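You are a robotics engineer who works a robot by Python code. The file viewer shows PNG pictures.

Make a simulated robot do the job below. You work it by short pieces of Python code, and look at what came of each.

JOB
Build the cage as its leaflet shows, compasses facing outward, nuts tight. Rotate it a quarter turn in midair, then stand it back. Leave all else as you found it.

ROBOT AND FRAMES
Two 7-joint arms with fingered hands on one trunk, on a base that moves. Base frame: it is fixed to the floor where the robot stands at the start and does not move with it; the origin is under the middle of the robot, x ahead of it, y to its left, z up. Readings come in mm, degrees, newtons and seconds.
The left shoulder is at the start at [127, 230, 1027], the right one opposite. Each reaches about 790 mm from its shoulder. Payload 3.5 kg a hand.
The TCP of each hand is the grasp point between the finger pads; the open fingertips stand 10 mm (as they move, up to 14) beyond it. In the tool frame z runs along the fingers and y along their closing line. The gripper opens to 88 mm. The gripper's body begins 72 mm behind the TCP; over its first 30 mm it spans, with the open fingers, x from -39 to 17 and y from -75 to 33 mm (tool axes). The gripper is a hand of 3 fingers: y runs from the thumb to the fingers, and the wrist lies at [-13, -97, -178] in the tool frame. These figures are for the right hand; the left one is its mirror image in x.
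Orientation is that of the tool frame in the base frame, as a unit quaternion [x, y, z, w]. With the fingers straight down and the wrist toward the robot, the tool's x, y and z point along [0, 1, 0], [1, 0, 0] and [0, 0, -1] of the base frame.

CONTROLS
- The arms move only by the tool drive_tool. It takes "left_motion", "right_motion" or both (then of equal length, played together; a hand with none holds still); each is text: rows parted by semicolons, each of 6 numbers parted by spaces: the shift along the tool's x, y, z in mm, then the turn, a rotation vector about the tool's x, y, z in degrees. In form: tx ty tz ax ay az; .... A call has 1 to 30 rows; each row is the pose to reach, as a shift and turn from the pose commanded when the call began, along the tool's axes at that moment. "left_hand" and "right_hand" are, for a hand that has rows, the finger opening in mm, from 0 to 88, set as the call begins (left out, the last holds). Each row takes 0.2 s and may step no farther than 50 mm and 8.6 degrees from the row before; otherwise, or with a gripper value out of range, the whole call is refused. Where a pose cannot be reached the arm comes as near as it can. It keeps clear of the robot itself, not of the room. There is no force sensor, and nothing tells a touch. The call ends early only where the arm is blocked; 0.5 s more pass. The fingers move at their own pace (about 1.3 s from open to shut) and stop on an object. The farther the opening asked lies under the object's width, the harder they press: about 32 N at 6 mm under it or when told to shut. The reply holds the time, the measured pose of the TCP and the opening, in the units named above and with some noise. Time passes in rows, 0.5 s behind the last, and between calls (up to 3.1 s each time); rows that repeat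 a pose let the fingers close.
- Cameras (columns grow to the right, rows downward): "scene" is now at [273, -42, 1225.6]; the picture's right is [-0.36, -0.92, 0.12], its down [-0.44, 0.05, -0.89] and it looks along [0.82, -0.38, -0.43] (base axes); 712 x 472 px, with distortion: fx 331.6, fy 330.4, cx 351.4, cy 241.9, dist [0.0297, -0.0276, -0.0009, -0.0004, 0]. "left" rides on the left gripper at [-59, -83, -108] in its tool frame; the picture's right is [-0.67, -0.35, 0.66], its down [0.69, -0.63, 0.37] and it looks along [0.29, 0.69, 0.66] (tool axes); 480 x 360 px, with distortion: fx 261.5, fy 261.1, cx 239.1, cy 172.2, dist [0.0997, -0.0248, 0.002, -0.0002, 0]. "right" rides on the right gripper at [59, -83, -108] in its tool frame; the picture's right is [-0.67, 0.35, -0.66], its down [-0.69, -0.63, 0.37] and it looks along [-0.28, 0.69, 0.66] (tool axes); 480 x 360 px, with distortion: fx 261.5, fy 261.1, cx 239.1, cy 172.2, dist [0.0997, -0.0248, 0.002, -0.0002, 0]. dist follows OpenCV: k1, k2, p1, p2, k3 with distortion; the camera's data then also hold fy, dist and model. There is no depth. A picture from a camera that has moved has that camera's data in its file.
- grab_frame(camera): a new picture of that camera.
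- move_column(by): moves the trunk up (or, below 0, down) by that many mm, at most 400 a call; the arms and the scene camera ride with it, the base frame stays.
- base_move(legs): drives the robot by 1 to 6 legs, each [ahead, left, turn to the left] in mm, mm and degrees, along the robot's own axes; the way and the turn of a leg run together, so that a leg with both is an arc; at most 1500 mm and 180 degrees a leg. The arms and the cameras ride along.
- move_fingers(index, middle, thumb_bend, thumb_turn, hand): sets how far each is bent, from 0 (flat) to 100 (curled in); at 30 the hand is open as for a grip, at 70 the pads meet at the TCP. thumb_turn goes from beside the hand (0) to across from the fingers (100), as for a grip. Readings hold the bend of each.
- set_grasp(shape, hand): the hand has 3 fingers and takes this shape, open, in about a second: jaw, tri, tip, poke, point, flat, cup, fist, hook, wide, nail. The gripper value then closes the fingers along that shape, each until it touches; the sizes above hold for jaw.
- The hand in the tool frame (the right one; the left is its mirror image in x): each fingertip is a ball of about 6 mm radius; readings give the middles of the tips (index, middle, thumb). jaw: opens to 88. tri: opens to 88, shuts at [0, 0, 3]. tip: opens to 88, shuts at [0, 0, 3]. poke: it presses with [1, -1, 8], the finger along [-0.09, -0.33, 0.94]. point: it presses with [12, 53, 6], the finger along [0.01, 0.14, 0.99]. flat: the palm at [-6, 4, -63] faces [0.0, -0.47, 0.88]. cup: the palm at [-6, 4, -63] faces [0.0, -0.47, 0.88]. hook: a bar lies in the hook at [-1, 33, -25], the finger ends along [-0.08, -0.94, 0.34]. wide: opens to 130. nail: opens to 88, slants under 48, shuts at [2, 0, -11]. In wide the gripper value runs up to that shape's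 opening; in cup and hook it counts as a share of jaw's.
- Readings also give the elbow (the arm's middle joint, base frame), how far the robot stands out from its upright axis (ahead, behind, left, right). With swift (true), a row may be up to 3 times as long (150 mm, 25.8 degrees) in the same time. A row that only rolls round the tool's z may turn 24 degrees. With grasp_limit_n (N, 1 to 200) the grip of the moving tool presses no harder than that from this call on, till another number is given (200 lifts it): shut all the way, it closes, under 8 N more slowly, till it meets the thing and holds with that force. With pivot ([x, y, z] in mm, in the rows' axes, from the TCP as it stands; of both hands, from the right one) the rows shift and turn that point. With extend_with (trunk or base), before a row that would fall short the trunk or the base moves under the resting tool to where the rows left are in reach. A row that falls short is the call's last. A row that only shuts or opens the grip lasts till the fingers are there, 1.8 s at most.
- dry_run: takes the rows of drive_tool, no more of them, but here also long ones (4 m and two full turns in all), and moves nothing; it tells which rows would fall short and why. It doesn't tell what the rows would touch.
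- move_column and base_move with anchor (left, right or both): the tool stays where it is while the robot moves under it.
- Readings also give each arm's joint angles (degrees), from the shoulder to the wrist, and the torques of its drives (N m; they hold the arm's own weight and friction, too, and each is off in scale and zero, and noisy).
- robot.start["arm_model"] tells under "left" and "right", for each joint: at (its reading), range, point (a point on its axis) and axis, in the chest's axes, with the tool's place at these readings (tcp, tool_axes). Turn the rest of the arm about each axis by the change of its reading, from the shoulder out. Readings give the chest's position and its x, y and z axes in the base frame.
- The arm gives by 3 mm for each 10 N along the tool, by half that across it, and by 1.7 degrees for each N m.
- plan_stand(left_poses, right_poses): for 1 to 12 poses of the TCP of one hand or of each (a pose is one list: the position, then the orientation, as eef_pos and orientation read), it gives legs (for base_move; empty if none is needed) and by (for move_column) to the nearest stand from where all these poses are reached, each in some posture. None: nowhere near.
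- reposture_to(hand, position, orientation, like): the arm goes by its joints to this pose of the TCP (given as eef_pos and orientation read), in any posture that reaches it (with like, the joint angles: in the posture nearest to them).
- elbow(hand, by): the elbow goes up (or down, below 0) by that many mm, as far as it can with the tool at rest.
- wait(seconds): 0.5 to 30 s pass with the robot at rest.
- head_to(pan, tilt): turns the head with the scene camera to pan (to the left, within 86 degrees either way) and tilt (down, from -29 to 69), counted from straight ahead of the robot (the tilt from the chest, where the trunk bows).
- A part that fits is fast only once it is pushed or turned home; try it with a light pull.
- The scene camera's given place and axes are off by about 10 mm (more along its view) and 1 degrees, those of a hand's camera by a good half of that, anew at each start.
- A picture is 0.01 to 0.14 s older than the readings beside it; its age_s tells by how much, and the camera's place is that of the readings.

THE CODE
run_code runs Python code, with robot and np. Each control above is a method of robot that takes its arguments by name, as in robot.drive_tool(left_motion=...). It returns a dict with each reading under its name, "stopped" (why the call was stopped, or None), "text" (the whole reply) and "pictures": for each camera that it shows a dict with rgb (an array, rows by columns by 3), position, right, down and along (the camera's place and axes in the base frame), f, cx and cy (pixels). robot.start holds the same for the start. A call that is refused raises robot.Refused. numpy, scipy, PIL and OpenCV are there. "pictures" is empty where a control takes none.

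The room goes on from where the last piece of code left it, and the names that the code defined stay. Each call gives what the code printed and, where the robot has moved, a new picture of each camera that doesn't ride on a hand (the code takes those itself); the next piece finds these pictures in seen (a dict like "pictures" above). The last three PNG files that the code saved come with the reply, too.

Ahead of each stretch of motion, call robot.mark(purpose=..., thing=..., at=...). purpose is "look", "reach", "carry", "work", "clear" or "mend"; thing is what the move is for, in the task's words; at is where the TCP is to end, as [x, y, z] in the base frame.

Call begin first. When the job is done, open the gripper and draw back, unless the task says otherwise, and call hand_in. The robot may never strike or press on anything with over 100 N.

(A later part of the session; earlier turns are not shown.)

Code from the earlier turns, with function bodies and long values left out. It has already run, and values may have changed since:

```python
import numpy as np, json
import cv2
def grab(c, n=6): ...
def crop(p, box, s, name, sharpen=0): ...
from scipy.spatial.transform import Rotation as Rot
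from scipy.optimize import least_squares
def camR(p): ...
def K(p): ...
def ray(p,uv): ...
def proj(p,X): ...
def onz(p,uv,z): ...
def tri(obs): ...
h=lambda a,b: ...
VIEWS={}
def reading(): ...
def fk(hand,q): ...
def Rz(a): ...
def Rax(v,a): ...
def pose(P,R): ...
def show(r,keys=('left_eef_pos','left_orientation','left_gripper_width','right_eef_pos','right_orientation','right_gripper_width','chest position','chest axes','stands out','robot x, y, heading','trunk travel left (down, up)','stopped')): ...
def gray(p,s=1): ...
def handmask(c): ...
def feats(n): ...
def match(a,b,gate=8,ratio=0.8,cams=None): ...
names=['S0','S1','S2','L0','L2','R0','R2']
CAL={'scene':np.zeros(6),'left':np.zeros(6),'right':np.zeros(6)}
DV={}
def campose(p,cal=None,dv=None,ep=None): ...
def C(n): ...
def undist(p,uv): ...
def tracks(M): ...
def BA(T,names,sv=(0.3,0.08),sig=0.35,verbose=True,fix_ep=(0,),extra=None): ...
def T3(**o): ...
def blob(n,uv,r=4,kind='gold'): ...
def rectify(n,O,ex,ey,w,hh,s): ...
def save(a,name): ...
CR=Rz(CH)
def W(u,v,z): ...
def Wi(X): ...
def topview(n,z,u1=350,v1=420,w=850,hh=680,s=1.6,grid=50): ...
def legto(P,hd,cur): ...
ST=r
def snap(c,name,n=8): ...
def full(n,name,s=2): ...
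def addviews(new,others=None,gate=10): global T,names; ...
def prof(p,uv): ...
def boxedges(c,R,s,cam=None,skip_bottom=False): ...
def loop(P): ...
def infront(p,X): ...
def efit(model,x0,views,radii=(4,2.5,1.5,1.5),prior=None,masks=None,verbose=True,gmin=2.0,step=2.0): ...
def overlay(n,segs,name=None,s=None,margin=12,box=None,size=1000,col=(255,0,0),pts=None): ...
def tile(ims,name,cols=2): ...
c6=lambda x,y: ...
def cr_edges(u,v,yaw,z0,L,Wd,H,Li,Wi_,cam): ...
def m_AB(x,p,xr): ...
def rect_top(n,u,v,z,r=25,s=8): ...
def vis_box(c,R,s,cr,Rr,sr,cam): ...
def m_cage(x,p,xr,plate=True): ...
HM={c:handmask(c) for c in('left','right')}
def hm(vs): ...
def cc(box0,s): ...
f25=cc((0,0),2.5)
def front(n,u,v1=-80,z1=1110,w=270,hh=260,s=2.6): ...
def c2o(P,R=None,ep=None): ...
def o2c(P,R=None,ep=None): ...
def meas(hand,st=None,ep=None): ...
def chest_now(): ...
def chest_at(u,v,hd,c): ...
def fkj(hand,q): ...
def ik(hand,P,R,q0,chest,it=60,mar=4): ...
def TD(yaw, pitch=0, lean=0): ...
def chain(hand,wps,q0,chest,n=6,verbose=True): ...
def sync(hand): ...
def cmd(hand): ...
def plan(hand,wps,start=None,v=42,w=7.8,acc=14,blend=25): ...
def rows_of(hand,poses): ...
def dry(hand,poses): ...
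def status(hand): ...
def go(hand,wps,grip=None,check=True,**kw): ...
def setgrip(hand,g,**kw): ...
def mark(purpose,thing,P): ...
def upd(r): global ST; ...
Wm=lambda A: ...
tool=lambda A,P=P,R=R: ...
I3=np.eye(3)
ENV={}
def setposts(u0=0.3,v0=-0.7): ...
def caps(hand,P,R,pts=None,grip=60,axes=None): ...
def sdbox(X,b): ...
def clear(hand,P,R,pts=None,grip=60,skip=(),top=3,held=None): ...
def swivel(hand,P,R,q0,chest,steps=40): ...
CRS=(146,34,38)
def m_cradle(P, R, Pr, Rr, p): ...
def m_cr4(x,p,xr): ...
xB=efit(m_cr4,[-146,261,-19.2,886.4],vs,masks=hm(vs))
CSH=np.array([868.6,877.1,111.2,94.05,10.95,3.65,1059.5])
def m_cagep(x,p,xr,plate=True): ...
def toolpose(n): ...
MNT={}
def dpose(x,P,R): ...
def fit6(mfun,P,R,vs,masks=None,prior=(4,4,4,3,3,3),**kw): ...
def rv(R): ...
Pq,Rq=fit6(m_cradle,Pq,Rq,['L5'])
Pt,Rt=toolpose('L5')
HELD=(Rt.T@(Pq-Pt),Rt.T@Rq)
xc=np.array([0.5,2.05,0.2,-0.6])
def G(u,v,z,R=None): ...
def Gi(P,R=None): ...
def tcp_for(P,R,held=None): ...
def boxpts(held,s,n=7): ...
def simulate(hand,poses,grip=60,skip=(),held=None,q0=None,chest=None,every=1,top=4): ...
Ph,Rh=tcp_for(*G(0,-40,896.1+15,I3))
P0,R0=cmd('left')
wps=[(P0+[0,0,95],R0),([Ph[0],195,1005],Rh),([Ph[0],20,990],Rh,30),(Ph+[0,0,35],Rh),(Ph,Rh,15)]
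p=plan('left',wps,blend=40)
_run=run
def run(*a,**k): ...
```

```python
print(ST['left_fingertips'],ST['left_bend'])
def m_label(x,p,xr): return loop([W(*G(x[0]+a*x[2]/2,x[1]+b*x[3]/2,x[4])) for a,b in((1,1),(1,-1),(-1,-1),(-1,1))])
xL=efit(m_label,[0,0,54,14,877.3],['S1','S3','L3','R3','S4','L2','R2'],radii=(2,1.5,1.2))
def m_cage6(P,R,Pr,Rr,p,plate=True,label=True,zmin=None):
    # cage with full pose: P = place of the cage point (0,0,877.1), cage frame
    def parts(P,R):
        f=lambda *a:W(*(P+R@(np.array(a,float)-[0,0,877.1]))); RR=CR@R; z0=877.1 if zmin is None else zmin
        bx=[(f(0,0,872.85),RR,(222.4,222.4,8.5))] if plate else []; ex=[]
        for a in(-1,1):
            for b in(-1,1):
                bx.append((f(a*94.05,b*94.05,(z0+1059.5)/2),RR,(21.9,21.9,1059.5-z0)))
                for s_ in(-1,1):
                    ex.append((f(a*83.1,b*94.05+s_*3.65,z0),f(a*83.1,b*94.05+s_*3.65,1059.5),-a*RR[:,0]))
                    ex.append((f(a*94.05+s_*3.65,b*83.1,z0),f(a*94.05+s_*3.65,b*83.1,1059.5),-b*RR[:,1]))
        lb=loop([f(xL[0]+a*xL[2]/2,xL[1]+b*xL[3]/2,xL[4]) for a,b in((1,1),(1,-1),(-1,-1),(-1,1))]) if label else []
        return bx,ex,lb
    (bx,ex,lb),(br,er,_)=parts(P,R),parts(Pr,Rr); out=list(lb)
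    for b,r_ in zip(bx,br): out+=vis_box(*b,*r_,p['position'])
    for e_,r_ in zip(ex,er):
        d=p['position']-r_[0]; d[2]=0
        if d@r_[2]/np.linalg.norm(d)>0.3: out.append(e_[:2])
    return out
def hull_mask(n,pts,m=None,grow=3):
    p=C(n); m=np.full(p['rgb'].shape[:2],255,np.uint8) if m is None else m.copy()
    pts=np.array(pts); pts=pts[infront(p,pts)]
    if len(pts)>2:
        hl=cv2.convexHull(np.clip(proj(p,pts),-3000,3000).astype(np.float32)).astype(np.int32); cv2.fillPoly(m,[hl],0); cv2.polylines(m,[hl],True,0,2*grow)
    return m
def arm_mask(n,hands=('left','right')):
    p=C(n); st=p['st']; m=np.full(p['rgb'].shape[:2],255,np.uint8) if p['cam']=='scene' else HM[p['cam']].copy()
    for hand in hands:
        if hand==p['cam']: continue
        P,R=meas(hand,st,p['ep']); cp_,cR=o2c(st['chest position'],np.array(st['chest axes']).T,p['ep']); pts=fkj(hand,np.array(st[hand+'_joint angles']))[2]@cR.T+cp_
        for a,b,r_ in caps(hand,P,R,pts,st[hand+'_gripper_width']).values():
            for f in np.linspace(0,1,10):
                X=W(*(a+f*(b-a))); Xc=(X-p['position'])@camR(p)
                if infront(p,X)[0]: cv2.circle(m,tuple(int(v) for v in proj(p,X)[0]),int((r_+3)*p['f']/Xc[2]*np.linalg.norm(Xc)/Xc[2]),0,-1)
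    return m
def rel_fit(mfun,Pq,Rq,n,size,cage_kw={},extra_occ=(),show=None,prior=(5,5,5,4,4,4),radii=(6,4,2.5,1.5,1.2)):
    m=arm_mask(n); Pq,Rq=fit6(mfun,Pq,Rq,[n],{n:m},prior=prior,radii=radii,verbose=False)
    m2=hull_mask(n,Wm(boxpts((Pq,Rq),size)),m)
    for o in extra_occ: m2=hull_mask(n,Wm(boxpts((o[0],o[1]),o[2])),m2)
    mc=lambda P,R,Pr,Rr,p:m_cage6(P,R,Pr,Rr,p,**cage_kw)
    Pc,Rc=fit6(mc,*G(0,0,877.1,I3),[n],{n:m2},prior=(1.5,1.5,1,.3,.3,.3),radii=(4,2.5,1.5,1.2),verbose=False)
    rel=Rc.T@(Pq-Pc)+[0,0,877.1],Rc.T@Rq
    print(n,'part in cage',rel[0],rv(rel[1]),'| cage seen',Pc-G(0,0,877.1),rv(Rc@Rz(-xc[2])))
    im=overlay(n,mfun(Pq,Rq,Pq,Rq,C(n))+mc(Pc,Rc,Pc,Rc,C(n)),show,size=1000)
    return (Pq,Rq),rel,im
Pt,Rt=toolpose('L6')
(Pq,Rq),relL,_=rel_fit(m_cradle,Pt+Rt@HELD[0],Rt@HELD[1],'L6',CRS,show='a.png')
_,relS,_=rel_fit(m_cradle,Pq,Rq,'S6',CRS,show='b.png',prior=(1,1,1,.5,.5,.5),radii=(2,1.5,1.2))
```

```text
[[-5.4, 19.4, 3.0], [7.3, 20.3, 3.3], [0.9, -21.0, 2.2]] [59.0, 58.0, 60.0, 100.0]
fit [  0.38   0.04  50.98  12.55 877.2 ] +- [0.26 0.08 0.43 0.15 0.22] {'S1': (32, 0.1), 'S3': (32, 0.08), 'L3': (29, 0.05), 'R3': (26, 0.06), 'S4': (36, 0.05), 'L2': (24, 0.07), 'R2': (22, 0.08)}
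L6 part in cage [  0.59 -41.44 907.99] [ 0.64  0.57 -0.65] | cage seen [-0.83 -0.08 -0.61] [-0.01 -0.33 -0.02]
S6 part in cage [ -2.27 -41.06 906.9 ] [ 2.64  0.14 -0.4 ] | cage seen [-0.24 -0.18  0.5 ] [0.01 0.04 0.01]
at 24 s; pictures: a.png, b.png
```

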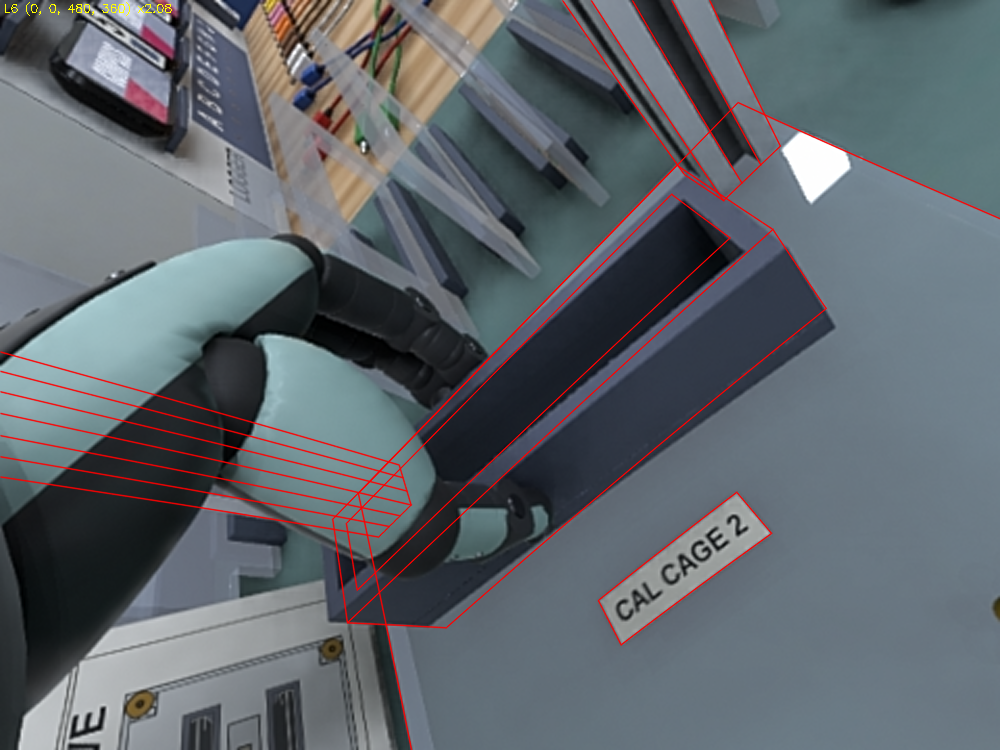

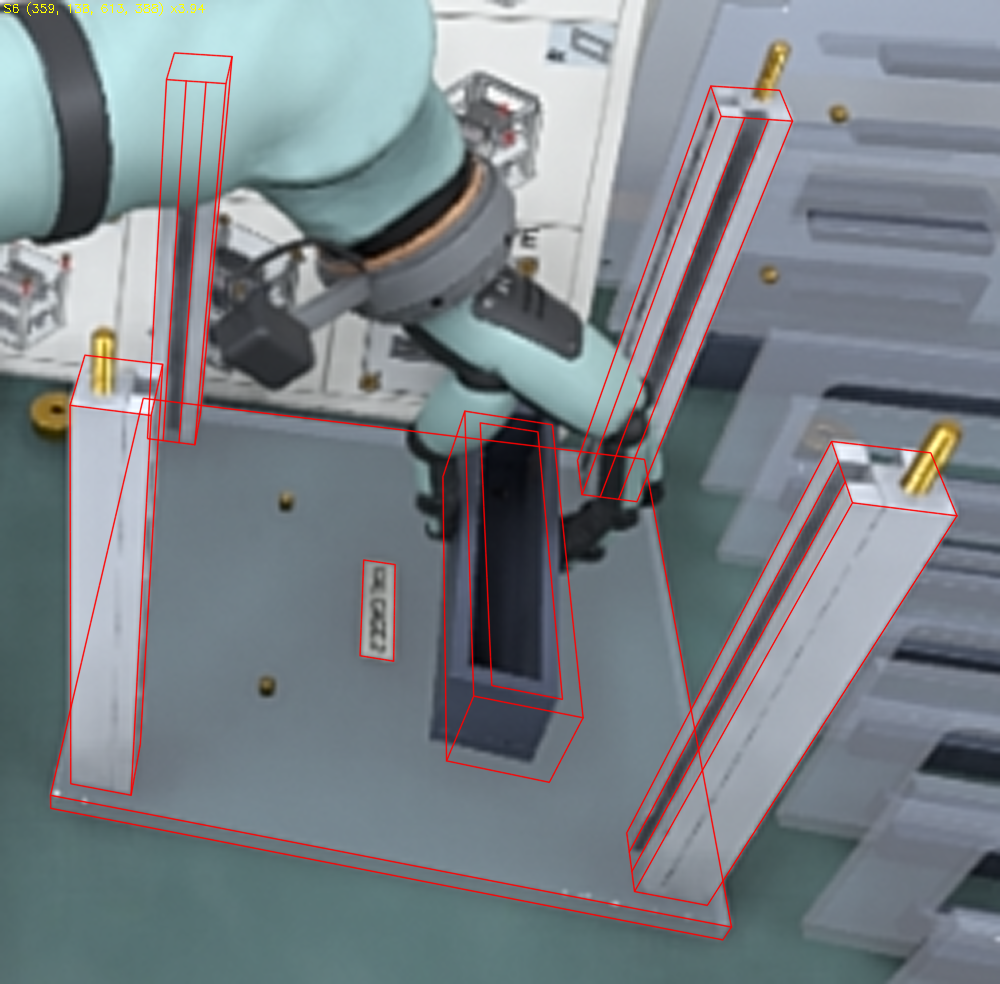

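```python
def pnp(obs,P,R,prior=(20,20,20,20,20,20)):
    cs={n:C(n) for n,_,_ in obs}
    def res(x):
        Pq,Rq=dpose(x,P,R); return np.concatenate([proj(cs[n],W(*(Pq+Rq@np.array(a,float))))[0]-uv for n,a,uv in obs]+[x/np.array(prior)*.5])
    s=least_squares(res,np.zeros(6)); print('pnp res',np.round(np.abs(s.fun[:-6]).max(),2)); return dpose(s.x,P,R)
Pq,Rq=pnp([('L6',(-73,-17,19),f25(828,207)),('L6',(-73,17,19),f25(946,299)),('L6',(-73,17,-19),f25(1001,394)),('L6',(73,17,19),f25(395,746)),('L6',(73,17,-19),f25(516,751))],Pq,Rq)
(Pq,Rq),relL,_=rel_fit(m_cradle,Pq,Rq,'L6',CRS,show='a.png',radii=(2.5,1.5,1.2))
_,relS,_=rel_fit(m_cradle,Pq,Rq,'S6',CRS,show='b.png',prior=(1,1,1,.5,.5,.5),radii=(2,1.5,1.2))
Pt,Rt=toolpose('L6'); print(Rt.T@(Pq-Pt),rv(Rt.T@Rq@HELD[1].T))
```

```text
pnp res 0.23
L6 part in cage [  1.61 -38.85 911.53] [-0.03 -0.82 -3.63] | cage seen [-0.84 -0.11 -0.69] [-0.15 -0.34 -0.  ]
S6 part in cage [  3.27 -39.1  910.53] [-0.01 -1.53 -4.08] | cage seen [-0.24 -0.18  0.5 ] [0.01 0.04 0.01]
[-9.76 -1.75  9.24] [-0.07  1.25  3.84]
at 24 s; pictures: a.png, b.png
```

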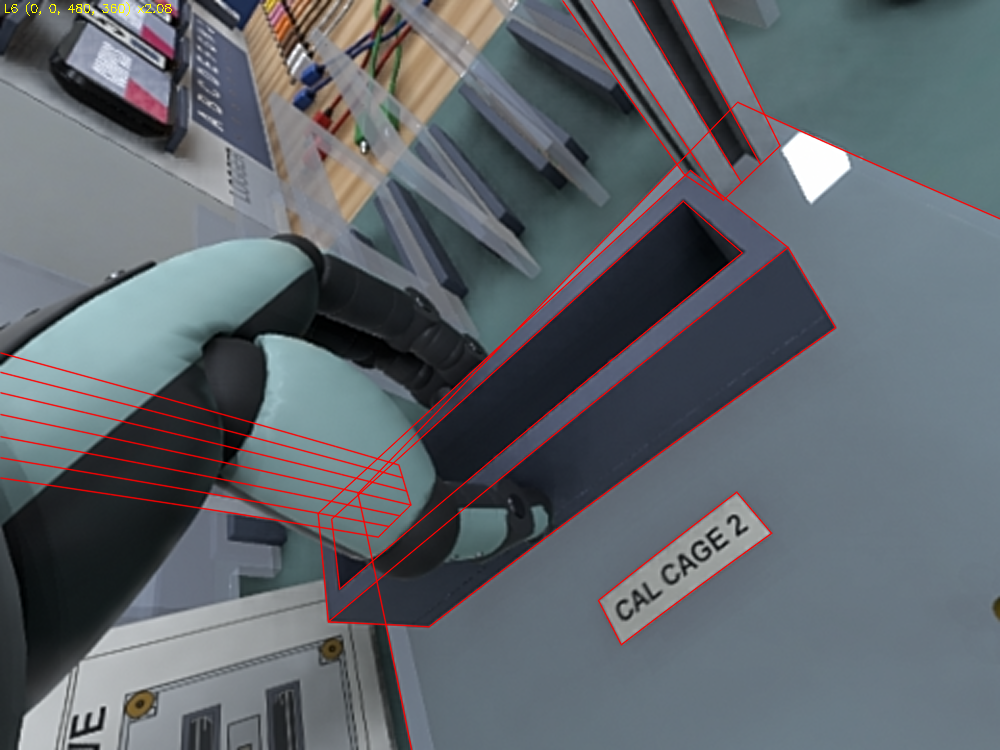

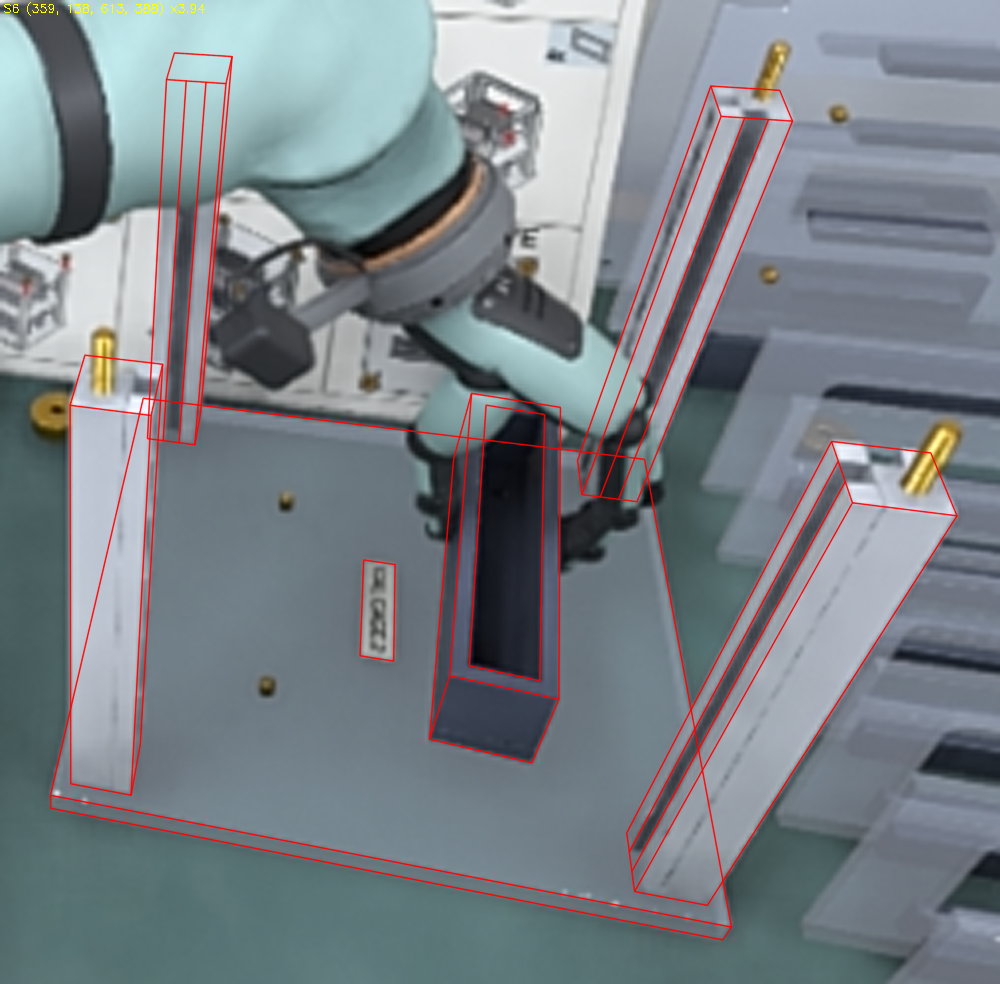

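```python
def locate(n,occ=(),cage_kw={},prior=(.8,.8,.8,.13,.13,.13),extra=None,show=None,radii=(4,2.5,1.5,1.2),mask=None):
    """refine this picture's camera pose so that the cage model (pose xc) fits"""
    DV[n]=np.zeros(6); m=arm_mask(n) if mask is None else mask
    for o in occ: m=hull_mask(n,Wm(boxpts((o[0],o[1]),o[2])),m)
    p0=C(n); Pc,Rc=p0['position'],camR(p0)
    def segs(p):
        s=m_cage6(*G(0,0,877.1,I3),*G(0,0,877.1,I3),p,**cage_kw)
        return s+(extra(p) if extra else [])
    S=np.array(segs(p0))
    def model(x,p,xr):
        R1=Rc@Rot.from_rotvec(np.radians(x[3:])).as_matrix(); P1=Pc+Rc@x[:3]
        return ((S-P1)@R1)@Rc.T+Pc
    x=efit(model,np.zeros(6),[n],radii=radii,prior=np.array(prior)/3,masks={n:m},verbose=False)
    DV[n]=x; print('locate',n,x)
    if show: overlay(n,S,show)
def joint(mfun,Pq,Rq,vs,size,radii=(2.5,1.5,1.2),show='a.png',**kw):
    for n in vs: locate(n,[(Pq,Rq,size)]+list(kw.get('occ',())),kw.get('cage_kw',{}))
    Pq,Rq=fit6(mfun,Pq,Rq,vs,{n:arm_mask(n) for n in vs},radii=radii)
    Pr,Rr=Gi(Pq,Rq); print('part in cage',Pr,rv(Rr))
    if show: tile([overlay(n,mfun(Pq,Rq,Pq,Rq,C(n)),size=750,margin=25) for n in vs],show,len(vs))
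    return Pq,Rq
Pq,Rq=joint(m_cradle,Pq,Rq,['L6','S6'],CRS)
for n in('L6','S6'):
    a,b=fit6(m_cradle,Pq,Rq,[n],{n:arm_mask(n)},radii=(1.5,1.2),verbose=False); print(n,Gi(a),rv(Gi(a,b)[1]))
for nm,uv in {'FL':('pinFL',(-50,40)),'FR':('pinFR',(-50,-40)),'BL':('pinBL',(50,40)),'BR':('pinBR',(50,-40))}.items():
    o={n:blob(n,proj(C(n),W(*G(*uv[1],882)))[0],3) for n in['S3','L3','R3','S4','R2']}
    X_,e_=T3(**o); print(nm,Gi(Wi(X_)),e_)
crop(VIEWS['L3'],(390,228,420,256),25,'b.png',.5)
```

```text
locate L6 [-1.95  0.53 -0.04 -0.    0.31 -0.19]
locate S6 [-0.17  0.3   0.52  0.01  0.01 -0.  ]
fit [ 1.05  0.11  0.74  0.09  0.45 -0.11] +- [0.03 0.04 0.07 0.08 0.08 0.05] {'L6': (501, 0.2), 'S6': (152, 0.2)}
part in cage [  1.61 -38.76 911.69] [-0.09 -0.72 -3.74]
L6 [  1.58 -38.85 911.53] [-0.03 -0.83 -3.62]
S6 [  3.35 -39.08 910.6 ] [ 0.02 -1.64 -4.05]
code12:11: RuntimeWarning: invalid value encountered in scalar divide
  x,y=(w*xx).sum()/w.sum(),(w*yy).sum()/w.sum()
Traceback (most recent call last):
  File "code33", line 27, in <module>
    o={n:blob(n,proj(C(n),W(*G(*uv[1],882)))[0],3) for n in['S3','L3','R3','S4','R2']}
         ~~~~^^^^^^^^^^^^^^^^^^^^^^^^^^^^^^^^^^^^^
  File "code12", line 7, in blob
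    x0,y0=int(round(x)),int(round(y)); s=a[max(y0-r,0):y0+r+1,max(x0-r,0):x0+r+1]
              ~~~~~^^^
ValueError: cannot convert float NaN to integer
at 24 s; pictures: a.png
```

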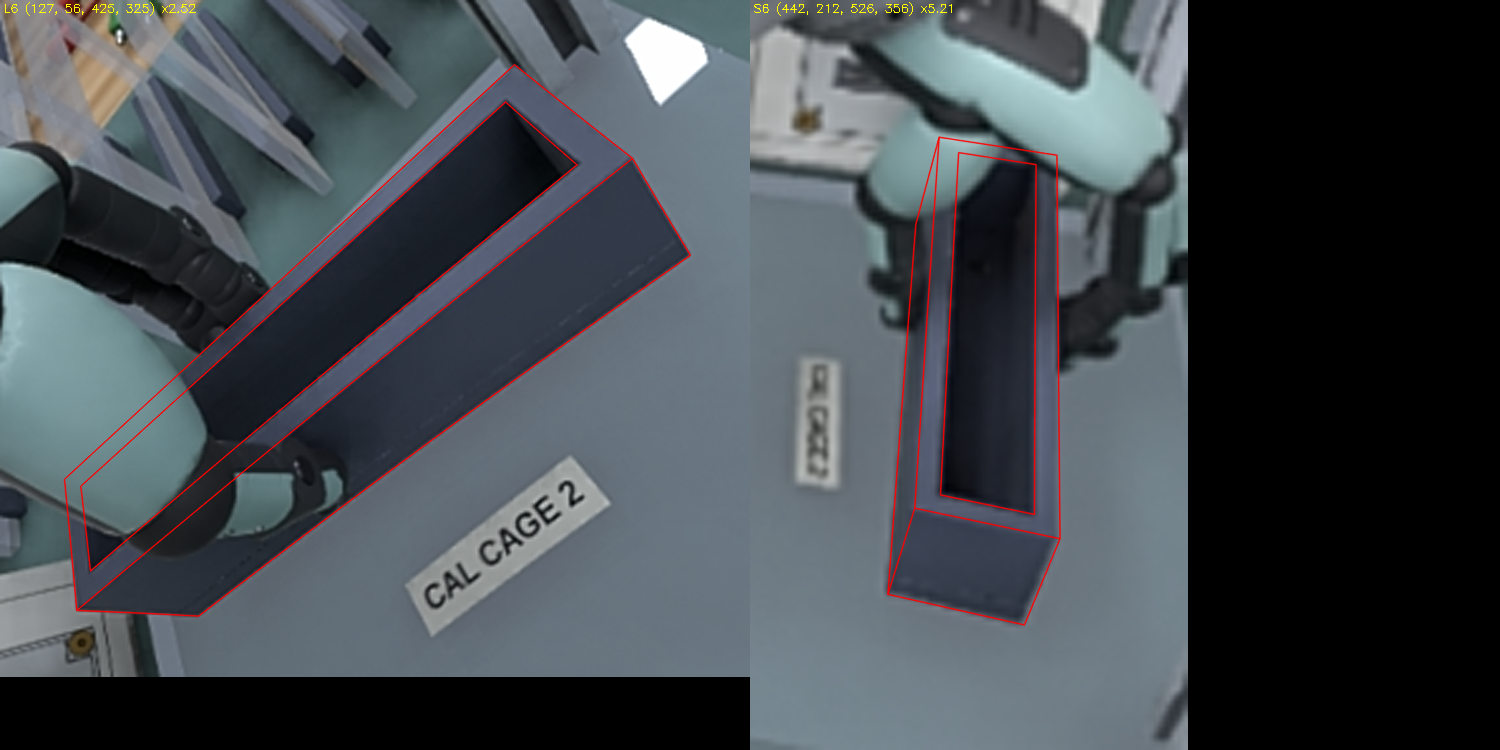

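```python
for nm,uv in {'FL':(-50,40),'FR':(-50,-40),'BL':(50,40),'BR':(50,-40)}.items():
    o={}
    for n in['S3','L3','R3','S4','R2','S1','L2']:
        try:
            q=proj(C(n),W(*G(*uv,882)))[0]; b=blob(n,q,3)
            if np.hypot(*(b-q))<1.5: o[n]=b
        except Exception: pass
    X_,e_=T3(**o); print(nm,Gi(Wi(X_)),list(o),e_)
def correct(hand,Pq,Rq,Pd,Rd):
    """commanded pose that takes the part from (Pq,Rq) to (Pd,Rd)"""
    Pc,Rc=cmd(hand); dR=Rd@Rq.T; return Pd+dR@(Pc-Pq),dR@Rc
ims=[]
for n in('S4','L3'):
    c=G(-50,40,877.1); segs=[(W(*(c+[0,0,z])+[0,-5,0]),W(*(c+[0,0,z])+[0,5,0])) for z in(0,4,8,12)]
    ims.append(overlay(n,segs,size=500,margin=5))
tile(ims,'b.png')
P1,R1=correct('left',Pq,Rq,*G(0,-40,896.1+11,I3))
go('left',[(P1,R1)],w=2,v=10)
Pe,Re=G(0,-40,896.1+11,I3)
snap('left','L7');snap('scene','S7')
Pq,Rq=joint(m_cradle,Pe,Re,['L7','S7'],CRS,radii=(4,2.5,1.5,1.2))
```

```text
FL [-50.15  40.21 881.85] ['S3', 'L3', 'S4', 'R2', 'S1', 'L2'] [0.1 0.  0.1 0.1 0.2 0.1]
FR [-50.02 -39.97 881.43] ['S3', 'L3', 'R3', 'S4', 'R2', 'S1', 'L2'] [0.1 0.1 0.1 0.2 0.1 0.2 0.1]
BL [ 50.34  40.12 881.2 ] ['S3', 'L3', 'R3', 'S4', 'R2'] [0.1 0.  0.1 0.1 0.1]
BR [ 49.94 -39.98 881.49] ['S3', 'L3', 'R3', 'S4', 'R2', 'S1', 'L2'] [0.1 0.  0.2 0.1 0.1 0.2 0.1]
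dry left 3 every row is in reach
t=24.7 left at [ 10.92 -38.85 915.5 ] meas-cmd [0.89 0.88 1.19] [ 0.14  0.06 -0.12] grip 23.6 q [ 97.  30. -75.  67. 131. -67. -19.] elbow [-164.  280. 1108.]
locate L7 [-0.44  0.08 -0.19  0.    0.01 -0.28]
locate S7 [-0.17  0.26  0.51  0.01  0.   -0.  ]
fit [-1.17 -0.05  0.1  -0.34 -0.04  2.92] +- [0.03 0.04 0.07 0.07 0.07 0.05] {'L7': (507, 0.19), 'S7': (154, 0.08)}
part in cage [ -1.17 -40.04 907.2 ] [-0.34 -0.04  2.92]
at 25 s; pictures: scene, b.png, a.png
```

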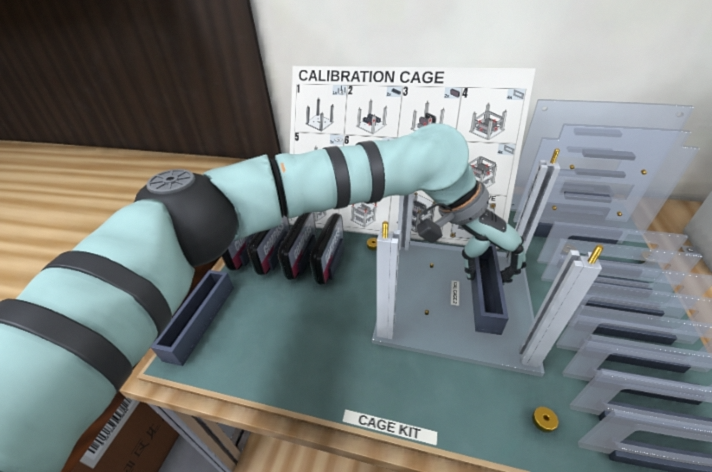

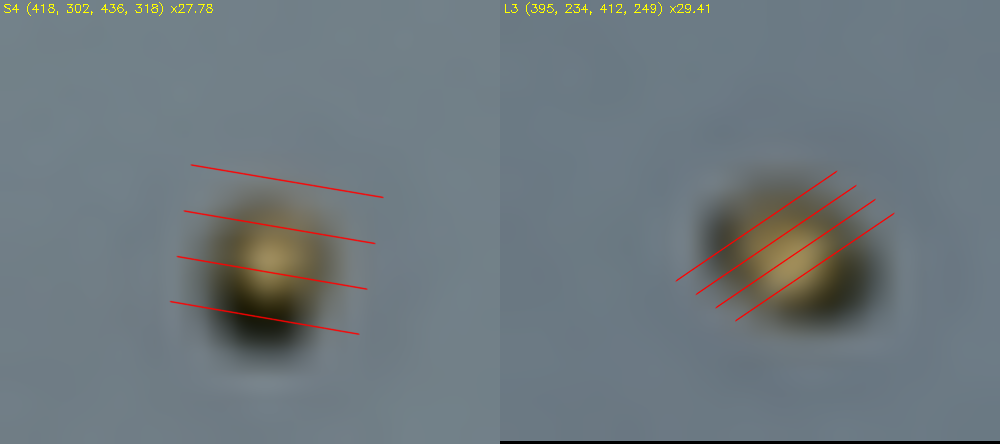

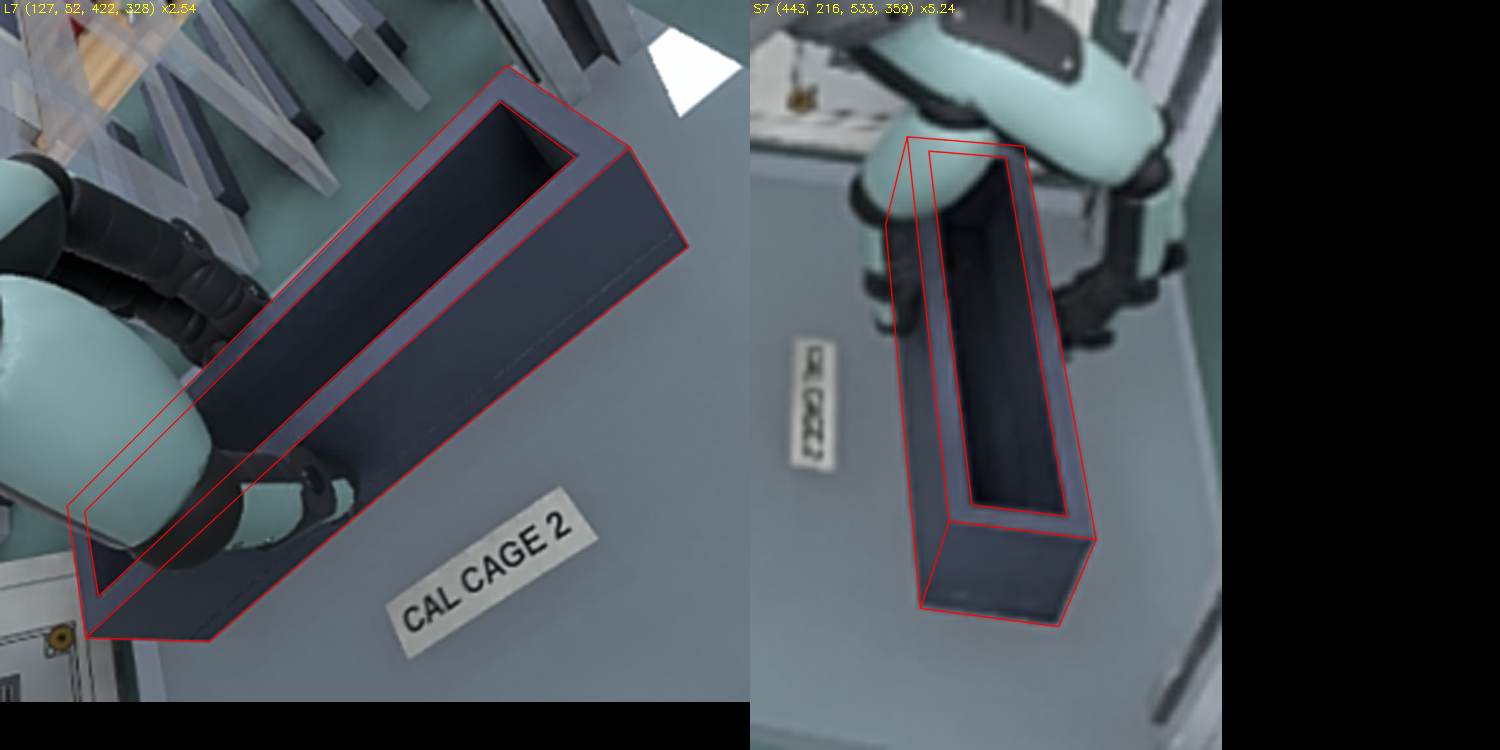

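```python
print(ST['left_fingertips'],ST['left_bend'])
snap('left','L8');snap('scene','S8')
Pq,Rq=joint(m_cradle,Pq,Rq,['L8','S8'],CRS,radii=(4,2.5,1.5,1.2))
print(np.abs(VIEWS['L8']['rgb']-VIEWS['L7']['rgb']).mean())
tile([overlay(n,[],box=(180,130,290,280),s=4.5) for n in('L5','L6','L8')],'b.png',3)
```

```text
[[-5.4, 19.4, 3.0], [7.9, 19.9, 3.0], [0.4, -21.3, 0.8]] [59.0, 58.0, 55.0, 100.0]
locate L8 [-0.43  0.09 -0.21  0.    0.01 -0.29]
locate S8 [-0.17  0.26  0.5   0.01  0.   -0.  ]
fit [ 0.01  0.01  0.01 -0.   -0.    0.  ] +- [0.03 0.04 0.07 0.07 0.07 0.05] {'L8': (507, 0.19), 'S8': (153, 0.08)}
part in cage [ -1.16 -40.04 907.21] [-0.34 -0.04  2.92]
3.1094835
at 25 s; pictures: a.png, b.png
```

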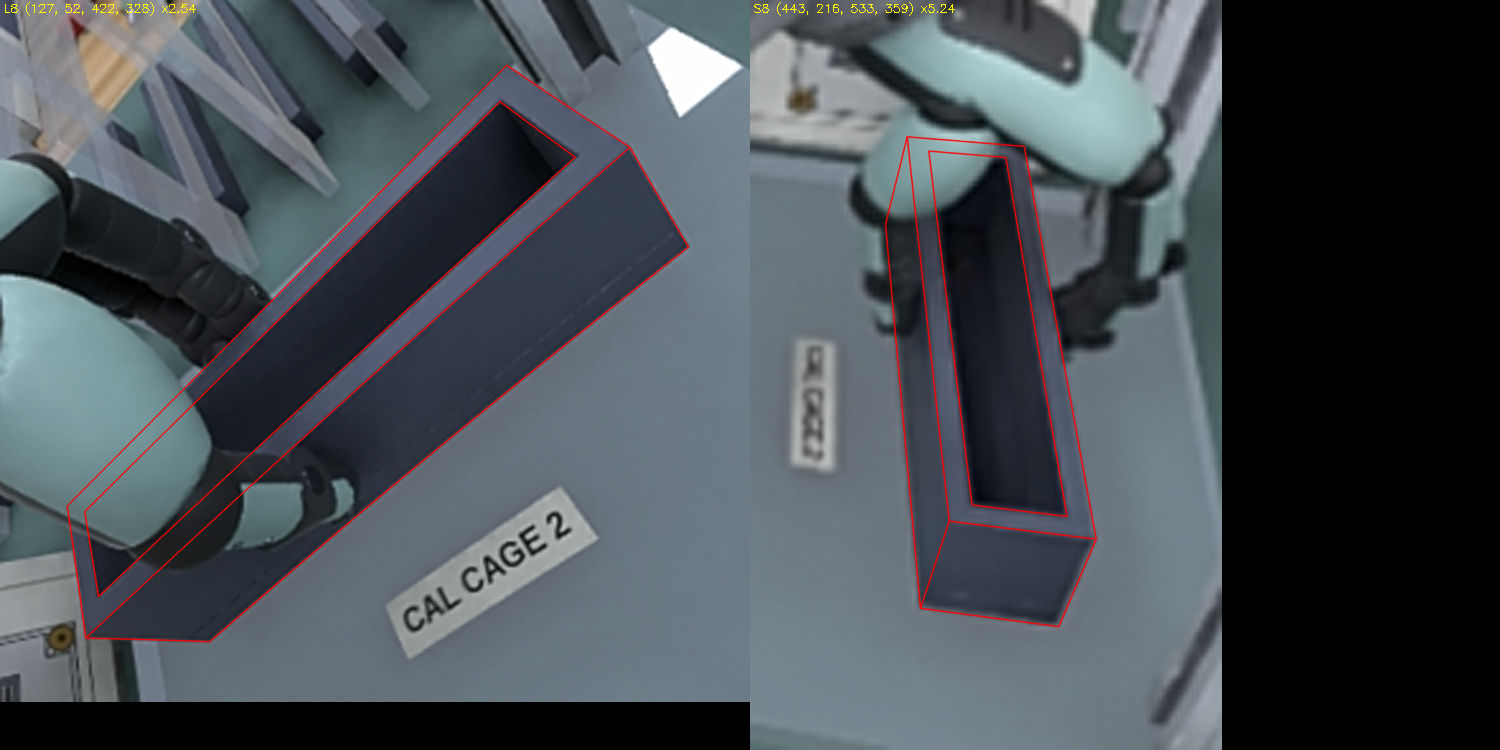

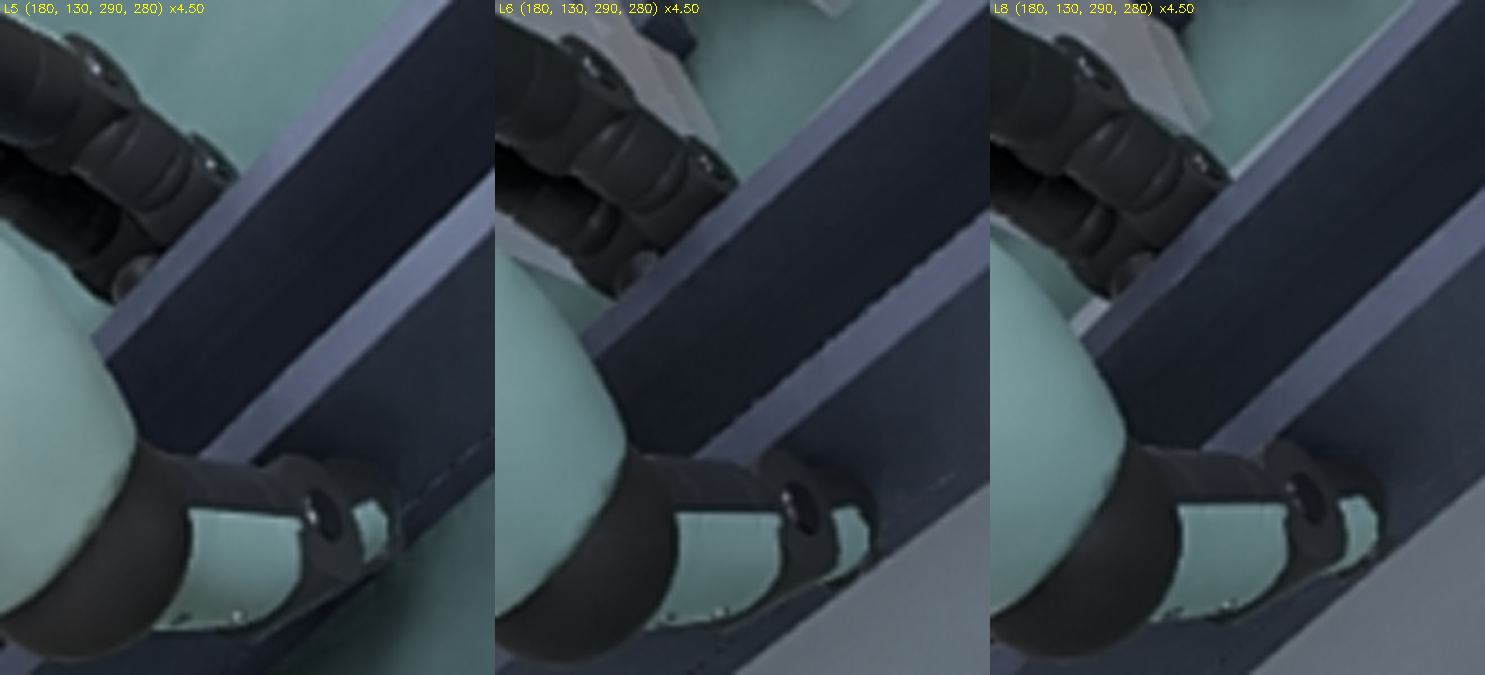

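```python
def inhand(mfun,Pq,Rq,n,radii=(8,5,3,1.5,1.2)):
    Pq,Rq=fit6(mfun,Pq,Rq,[n],radii=radii,verbose=False); Pt,Rt=toolpose(n); return Pq,Rq,(Rt.T@(Pq-Pt),Rt.T@Rq)
for i in range(3):
    upd(robot.wait(seconds=0.5)); snap('left','Lt',3)
    Pq,Rq,Hh=inhand(m_cradle,Pq,Rq,'Lt'); print(ST['time_s'],Hh[0],rv(Hh[1]@HELD[1].T),ST['left_fingertips'],ST['left_bend'],ST['left_gripper_width'])
overlay('Lt',m_cradle(Pq,Rq,Pq,Rq,C('Lt')),'a.png',size=700)
```

```text
25.2 [-10.81  -1.23   9.33] [-0.32  1.22  0.7 ] [[-5.4, 19.4, 3.0], [7.9, 19.9, 3.0], [0.4, -21.3, 0.8]] [59.0, 58.0, 55.0, 100.0] 23.6
25.7 [-10.82  -1.22   9.35] [-0.32  1.23  0.69] [[-5.4, 19.4, 3.0], [7.9, 19.9, 3.0], [0.4, -21.3, 0.8]] [59.0, 58.0, 55.0, 100.0] 23.6
26.2 [-10.81  -1.23   9.34] [-0.32  1.22  0.7 ] [[-5.4, 19.4, 3.0], [7.9, 19.9, 3.0], [0.4, -21.3, 0.8]] [59.0, 58.0, 55.0, 100.0] 23.6
at 26 s; pictures: scene, a.png
```

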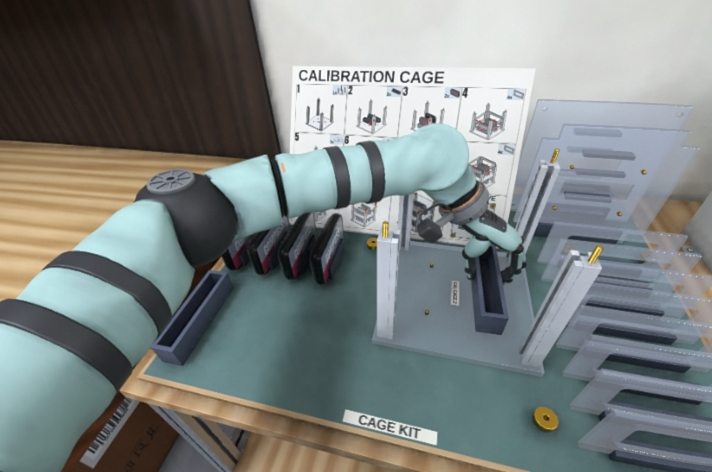

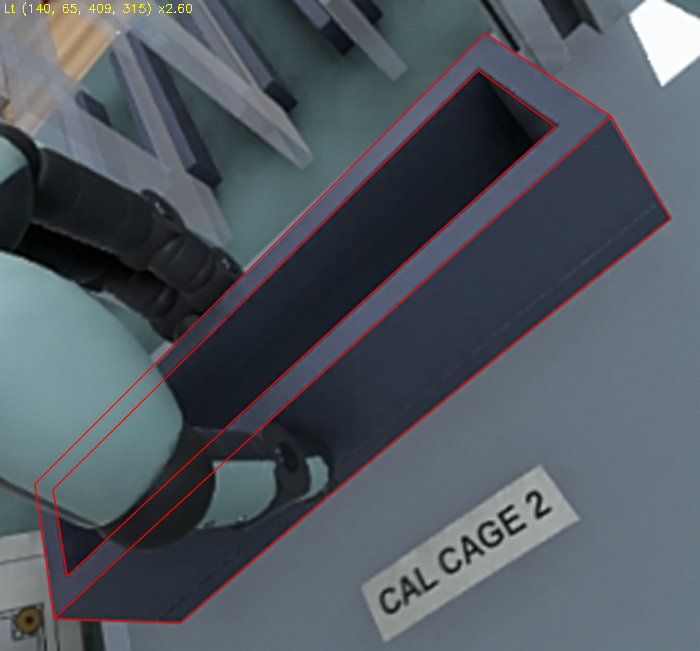

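```python
snap('left','L8');snap('scene','S8')
Pq,Rq=joint(m_cradle,Pq,Rq,['L8','S8'],CRS,show=None)
Pe,Re=G(0,-40,896.1+10,I3)
P1,R1=correct('left',Pq,Rq,Pe,Re)
go('left',[(P1,R1)],w=2,v=10); print(ST['left_fingertips'],ST['left_bend'])
snap('left','L9');snap('scene','S9')
Pq,Rq=joint(m_cradle,Pe,Re,['L9','S9'],CRS,radii=(6,4,2.5,1.5,1.2))
```

```text
locate L8 [-0.43  0.03 -0.2  -0.    0.01 -0.26]
locate S8 [-0.2   0.25  0.43  0.01  0.01 -0.01]
fit [ 0.18  0.13  0.47 -0.11  0.36  0.05] +- [0.03 0.04 0.07 0.07 0.07 0.05] {'L8': (506, 0.19), 'S8': (154, 0.08)}
part in cage [ -1.25 -40.21 907.24] [-0.33 -0.06  2.88]
dry left 2 every row is in reach
t=26.9 left at [ 11.29 -39.1  913.5 ] meas-cmd [0.1  0.99 0.35] [-0.2   0.24 -0.11] grip 23.6 q [ 97.  29. -74.  64. 133. -70. -22.] elbow [-164.  276. 1105.]
[[-5.4, 19.4, 3.0], [7.9, 19.9, 3.0], [0.4, -21.3, 0.8]] [59.0, 58.0, 55.0, 100.0]
locate L9 [-1.17  0.22  0.61 -0.01  0.26 -0.19]
locate S9 [-0.18  0.31  0.47  0.01  0.01 -0.  ]
fit [ 0.03 -0.32 -0.44 -0.08  0.12  0.07] +- [0.03 0.04 0.06 0.07 0.07 0.05] {'L9': (509, 0.19), 'S9': (155, 0.08)}
part in cage [  0.03 -40.32 905.66] [-0.08  0.12  0.07]
at 27 s; pictures: scene, a.png
```

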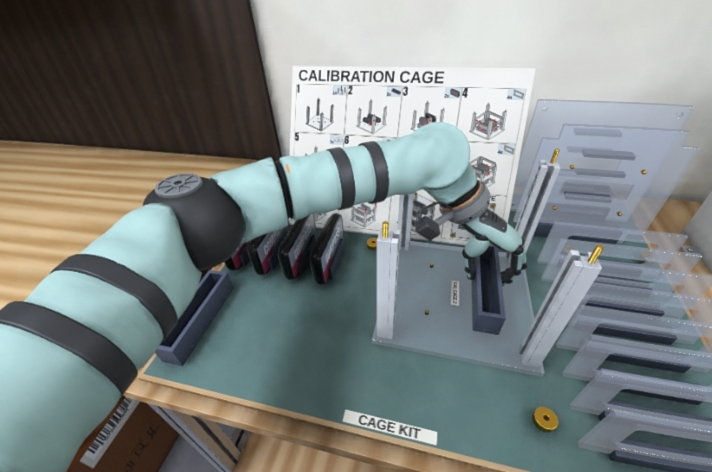

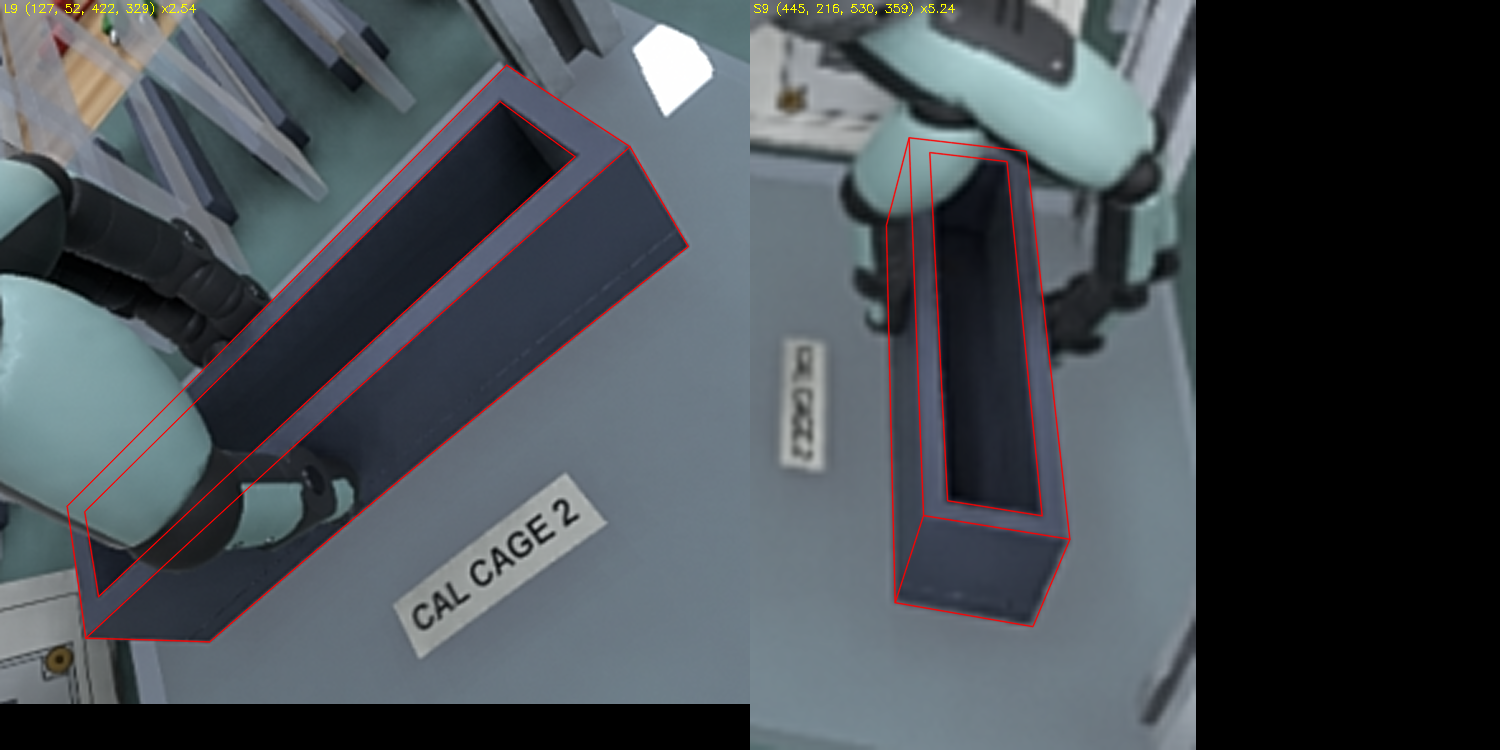

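```python
def force(hand,st0,st=None):
    st=ST if st is None else st
    J=fkj(hand,np.array(st[hand+'_joint angles']))[3][:3]/1000; dt=np.array(st[hand+'_joint torques'])-np.array(st0[hand+'_joint torques'])
    F=np.linalg.lstsq(J.T,dt,rcond=None)[0]; return chest_now()[1]@F   # force the hand exerts
def nudge(hand,d,v=4,R=None,**kw):
    P,Rc=cmd(hand); return go(hand,[(P+np.array(d,float),Rc if R is None else R@Rc)],v=v,check=False,**kw)
st0=ST; mark('work','holder 1',cmd('left')[0]-[0,0,12])
nudge('left',[0,0.3,-12],v=4); print('F',force('left',st0),ST['left_fingertips'])
snap('left','L10');snap('scene','S10')
Pq,Rq=joint(m_cradle,*G(0,-40,897,I3),['L10','S10'],CRS,radii=(6,4,2.5,1.5,1.2))
```

```text
t=28.2 left at [ 10.84 -39.45 905.4 ] meas-cmd [-0.34  0.34  4.25] [-0.21  0.12  0.  ] grip 23.6 q [ 97.  29. -76.  64. 133. -68. -24.] elbow [-163.  274. 1101.]
F [-0.66 -3.55 -6.68] [[-5.4, 19.4, 3.0], [7.9, 19.9, 3.0], [0.4, -21.3, 0.8]]
locate L10 [-1.23  0.29  0.47 -0.01  0.2  -0.33]
locate S10 [-0.16  0.27  0.56  0.01  0.01 -0.01]
fit [ 0.08 -0.35 -0.61 -0.11 -0.04  0.26] +- [0.03 0.04 0.06 0.07 0.08 0.05] {'L10': (508, 0.18), 'S10': (152, 0.08)}
part in cage [  0.08 -40.35 896.39] [-0.11 -0.04  0.26]
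at 28 s; pictures: scene, a.png
```

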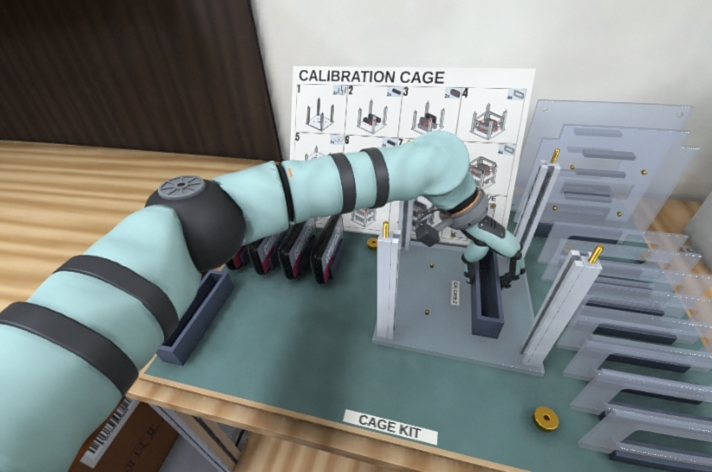

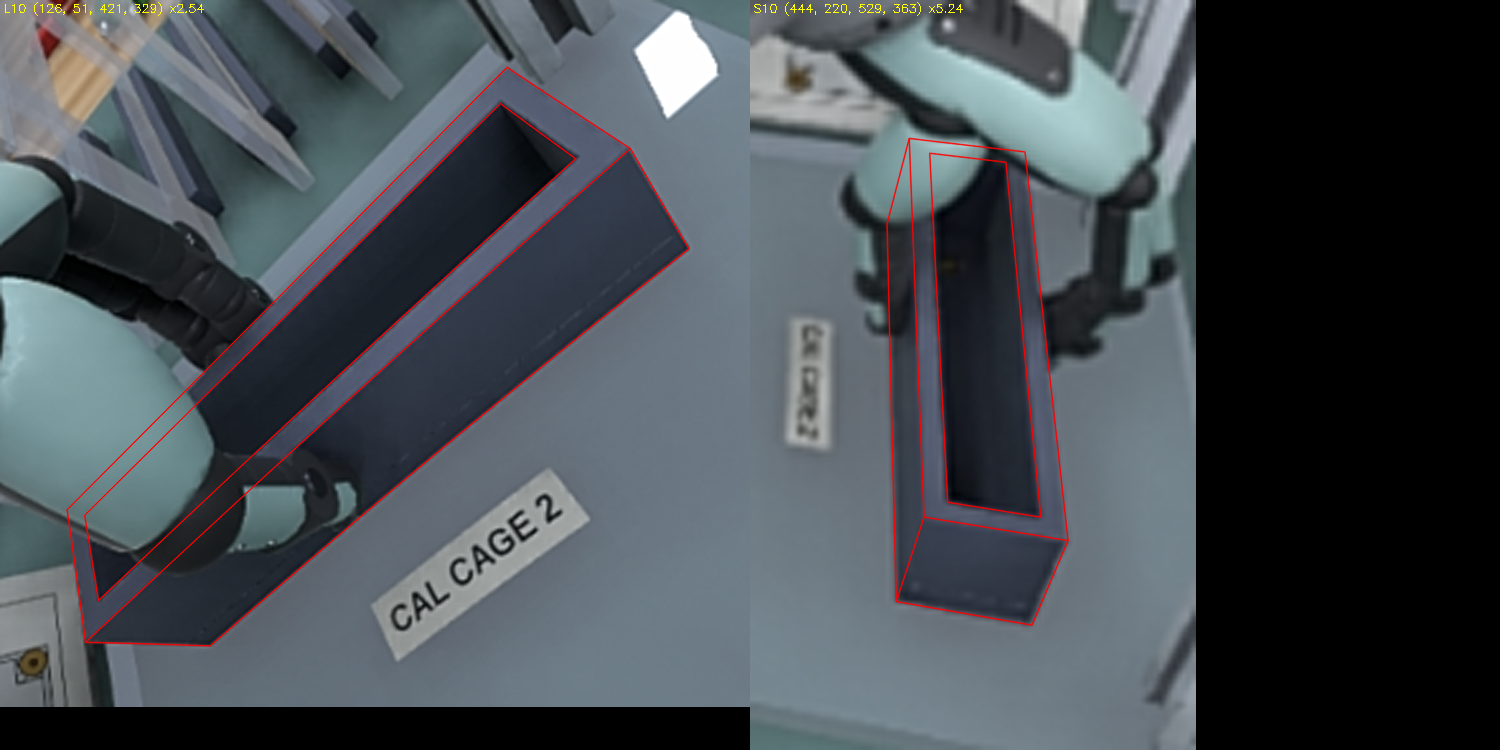

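```python
nudge('left',[0,0,-4],v=4); print('F',force('left',st0))
snap('left','L11');snap('scene','S11')
Pq,Rq=joint(m_cradle,Pq,Rq,['L11','S11'],CRS,show=None)
nudge('left',[0,0,9.5],v=5); print('F',force('left',st0))
snap('left','L12');snap('scene','S12')
Pq,Rq=joint(m_cradle,Pq,Rq,['L12','S12'],CRS,radii=(4,2.5,1.5,1.2))
```

```text
t=28.7 left at [ 11.42 -39.72 904.1 ] meas-cmd [0.23 0.07 6.95] [-0.22  0.01 -0.11] grip 23.5 q [ 97.  29. -76.  64. 133. -68. -24.] elbow [-164.  275. 1101.]
F [  0.8   -4.46 -14.01]
locate L11 [-0.04  0.06  0.8   0.01  0.11 -0.24]
locate S11 [-0.34  0.33  0.56  0.01  0.02 -0.01]
fit [-0.27 -0.1  -0.09 -0.08 -0.01  0.05] +- [0.03 0.04 0.06 0.07 0.06 0.05] {'L11': (504, 0.16), 'S11': (149, 0.08)}
part in cage [ -0.19 -40.45 896.3 ] [-0.18 -0.05  0.31]
t=29.6 left at [ 11.72 -38.85 906.4 ] meas-cmd [ 0.53  0.94 -0.25] [-0.1   0.   -0.34] grip 23.5 q [ 97.  29. -75.  64. 133. -68. -23.] elbow [-164.  277. 1103.]
F [-0.43  0.51  1.07]
locate L12 [-0.39 -0.68  0.77  0.01  0.02 -0.24]
locate S12 [-0.18  0.2   0.5   0.01  0.   -0.  ]
fit [ 0.45 -0.16  1.51  0.27 -1.07  0.16] +- [0.03 0.04 0.06 0.07 0.07 0.05] {'L12': (507, 0.19), 'S12': (159, 0.08)}
part in cage [  0.26 -40.61 897.81] [ 0.08 -1.12  0.47]
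at 30 s; pictures: scene, a.png
```

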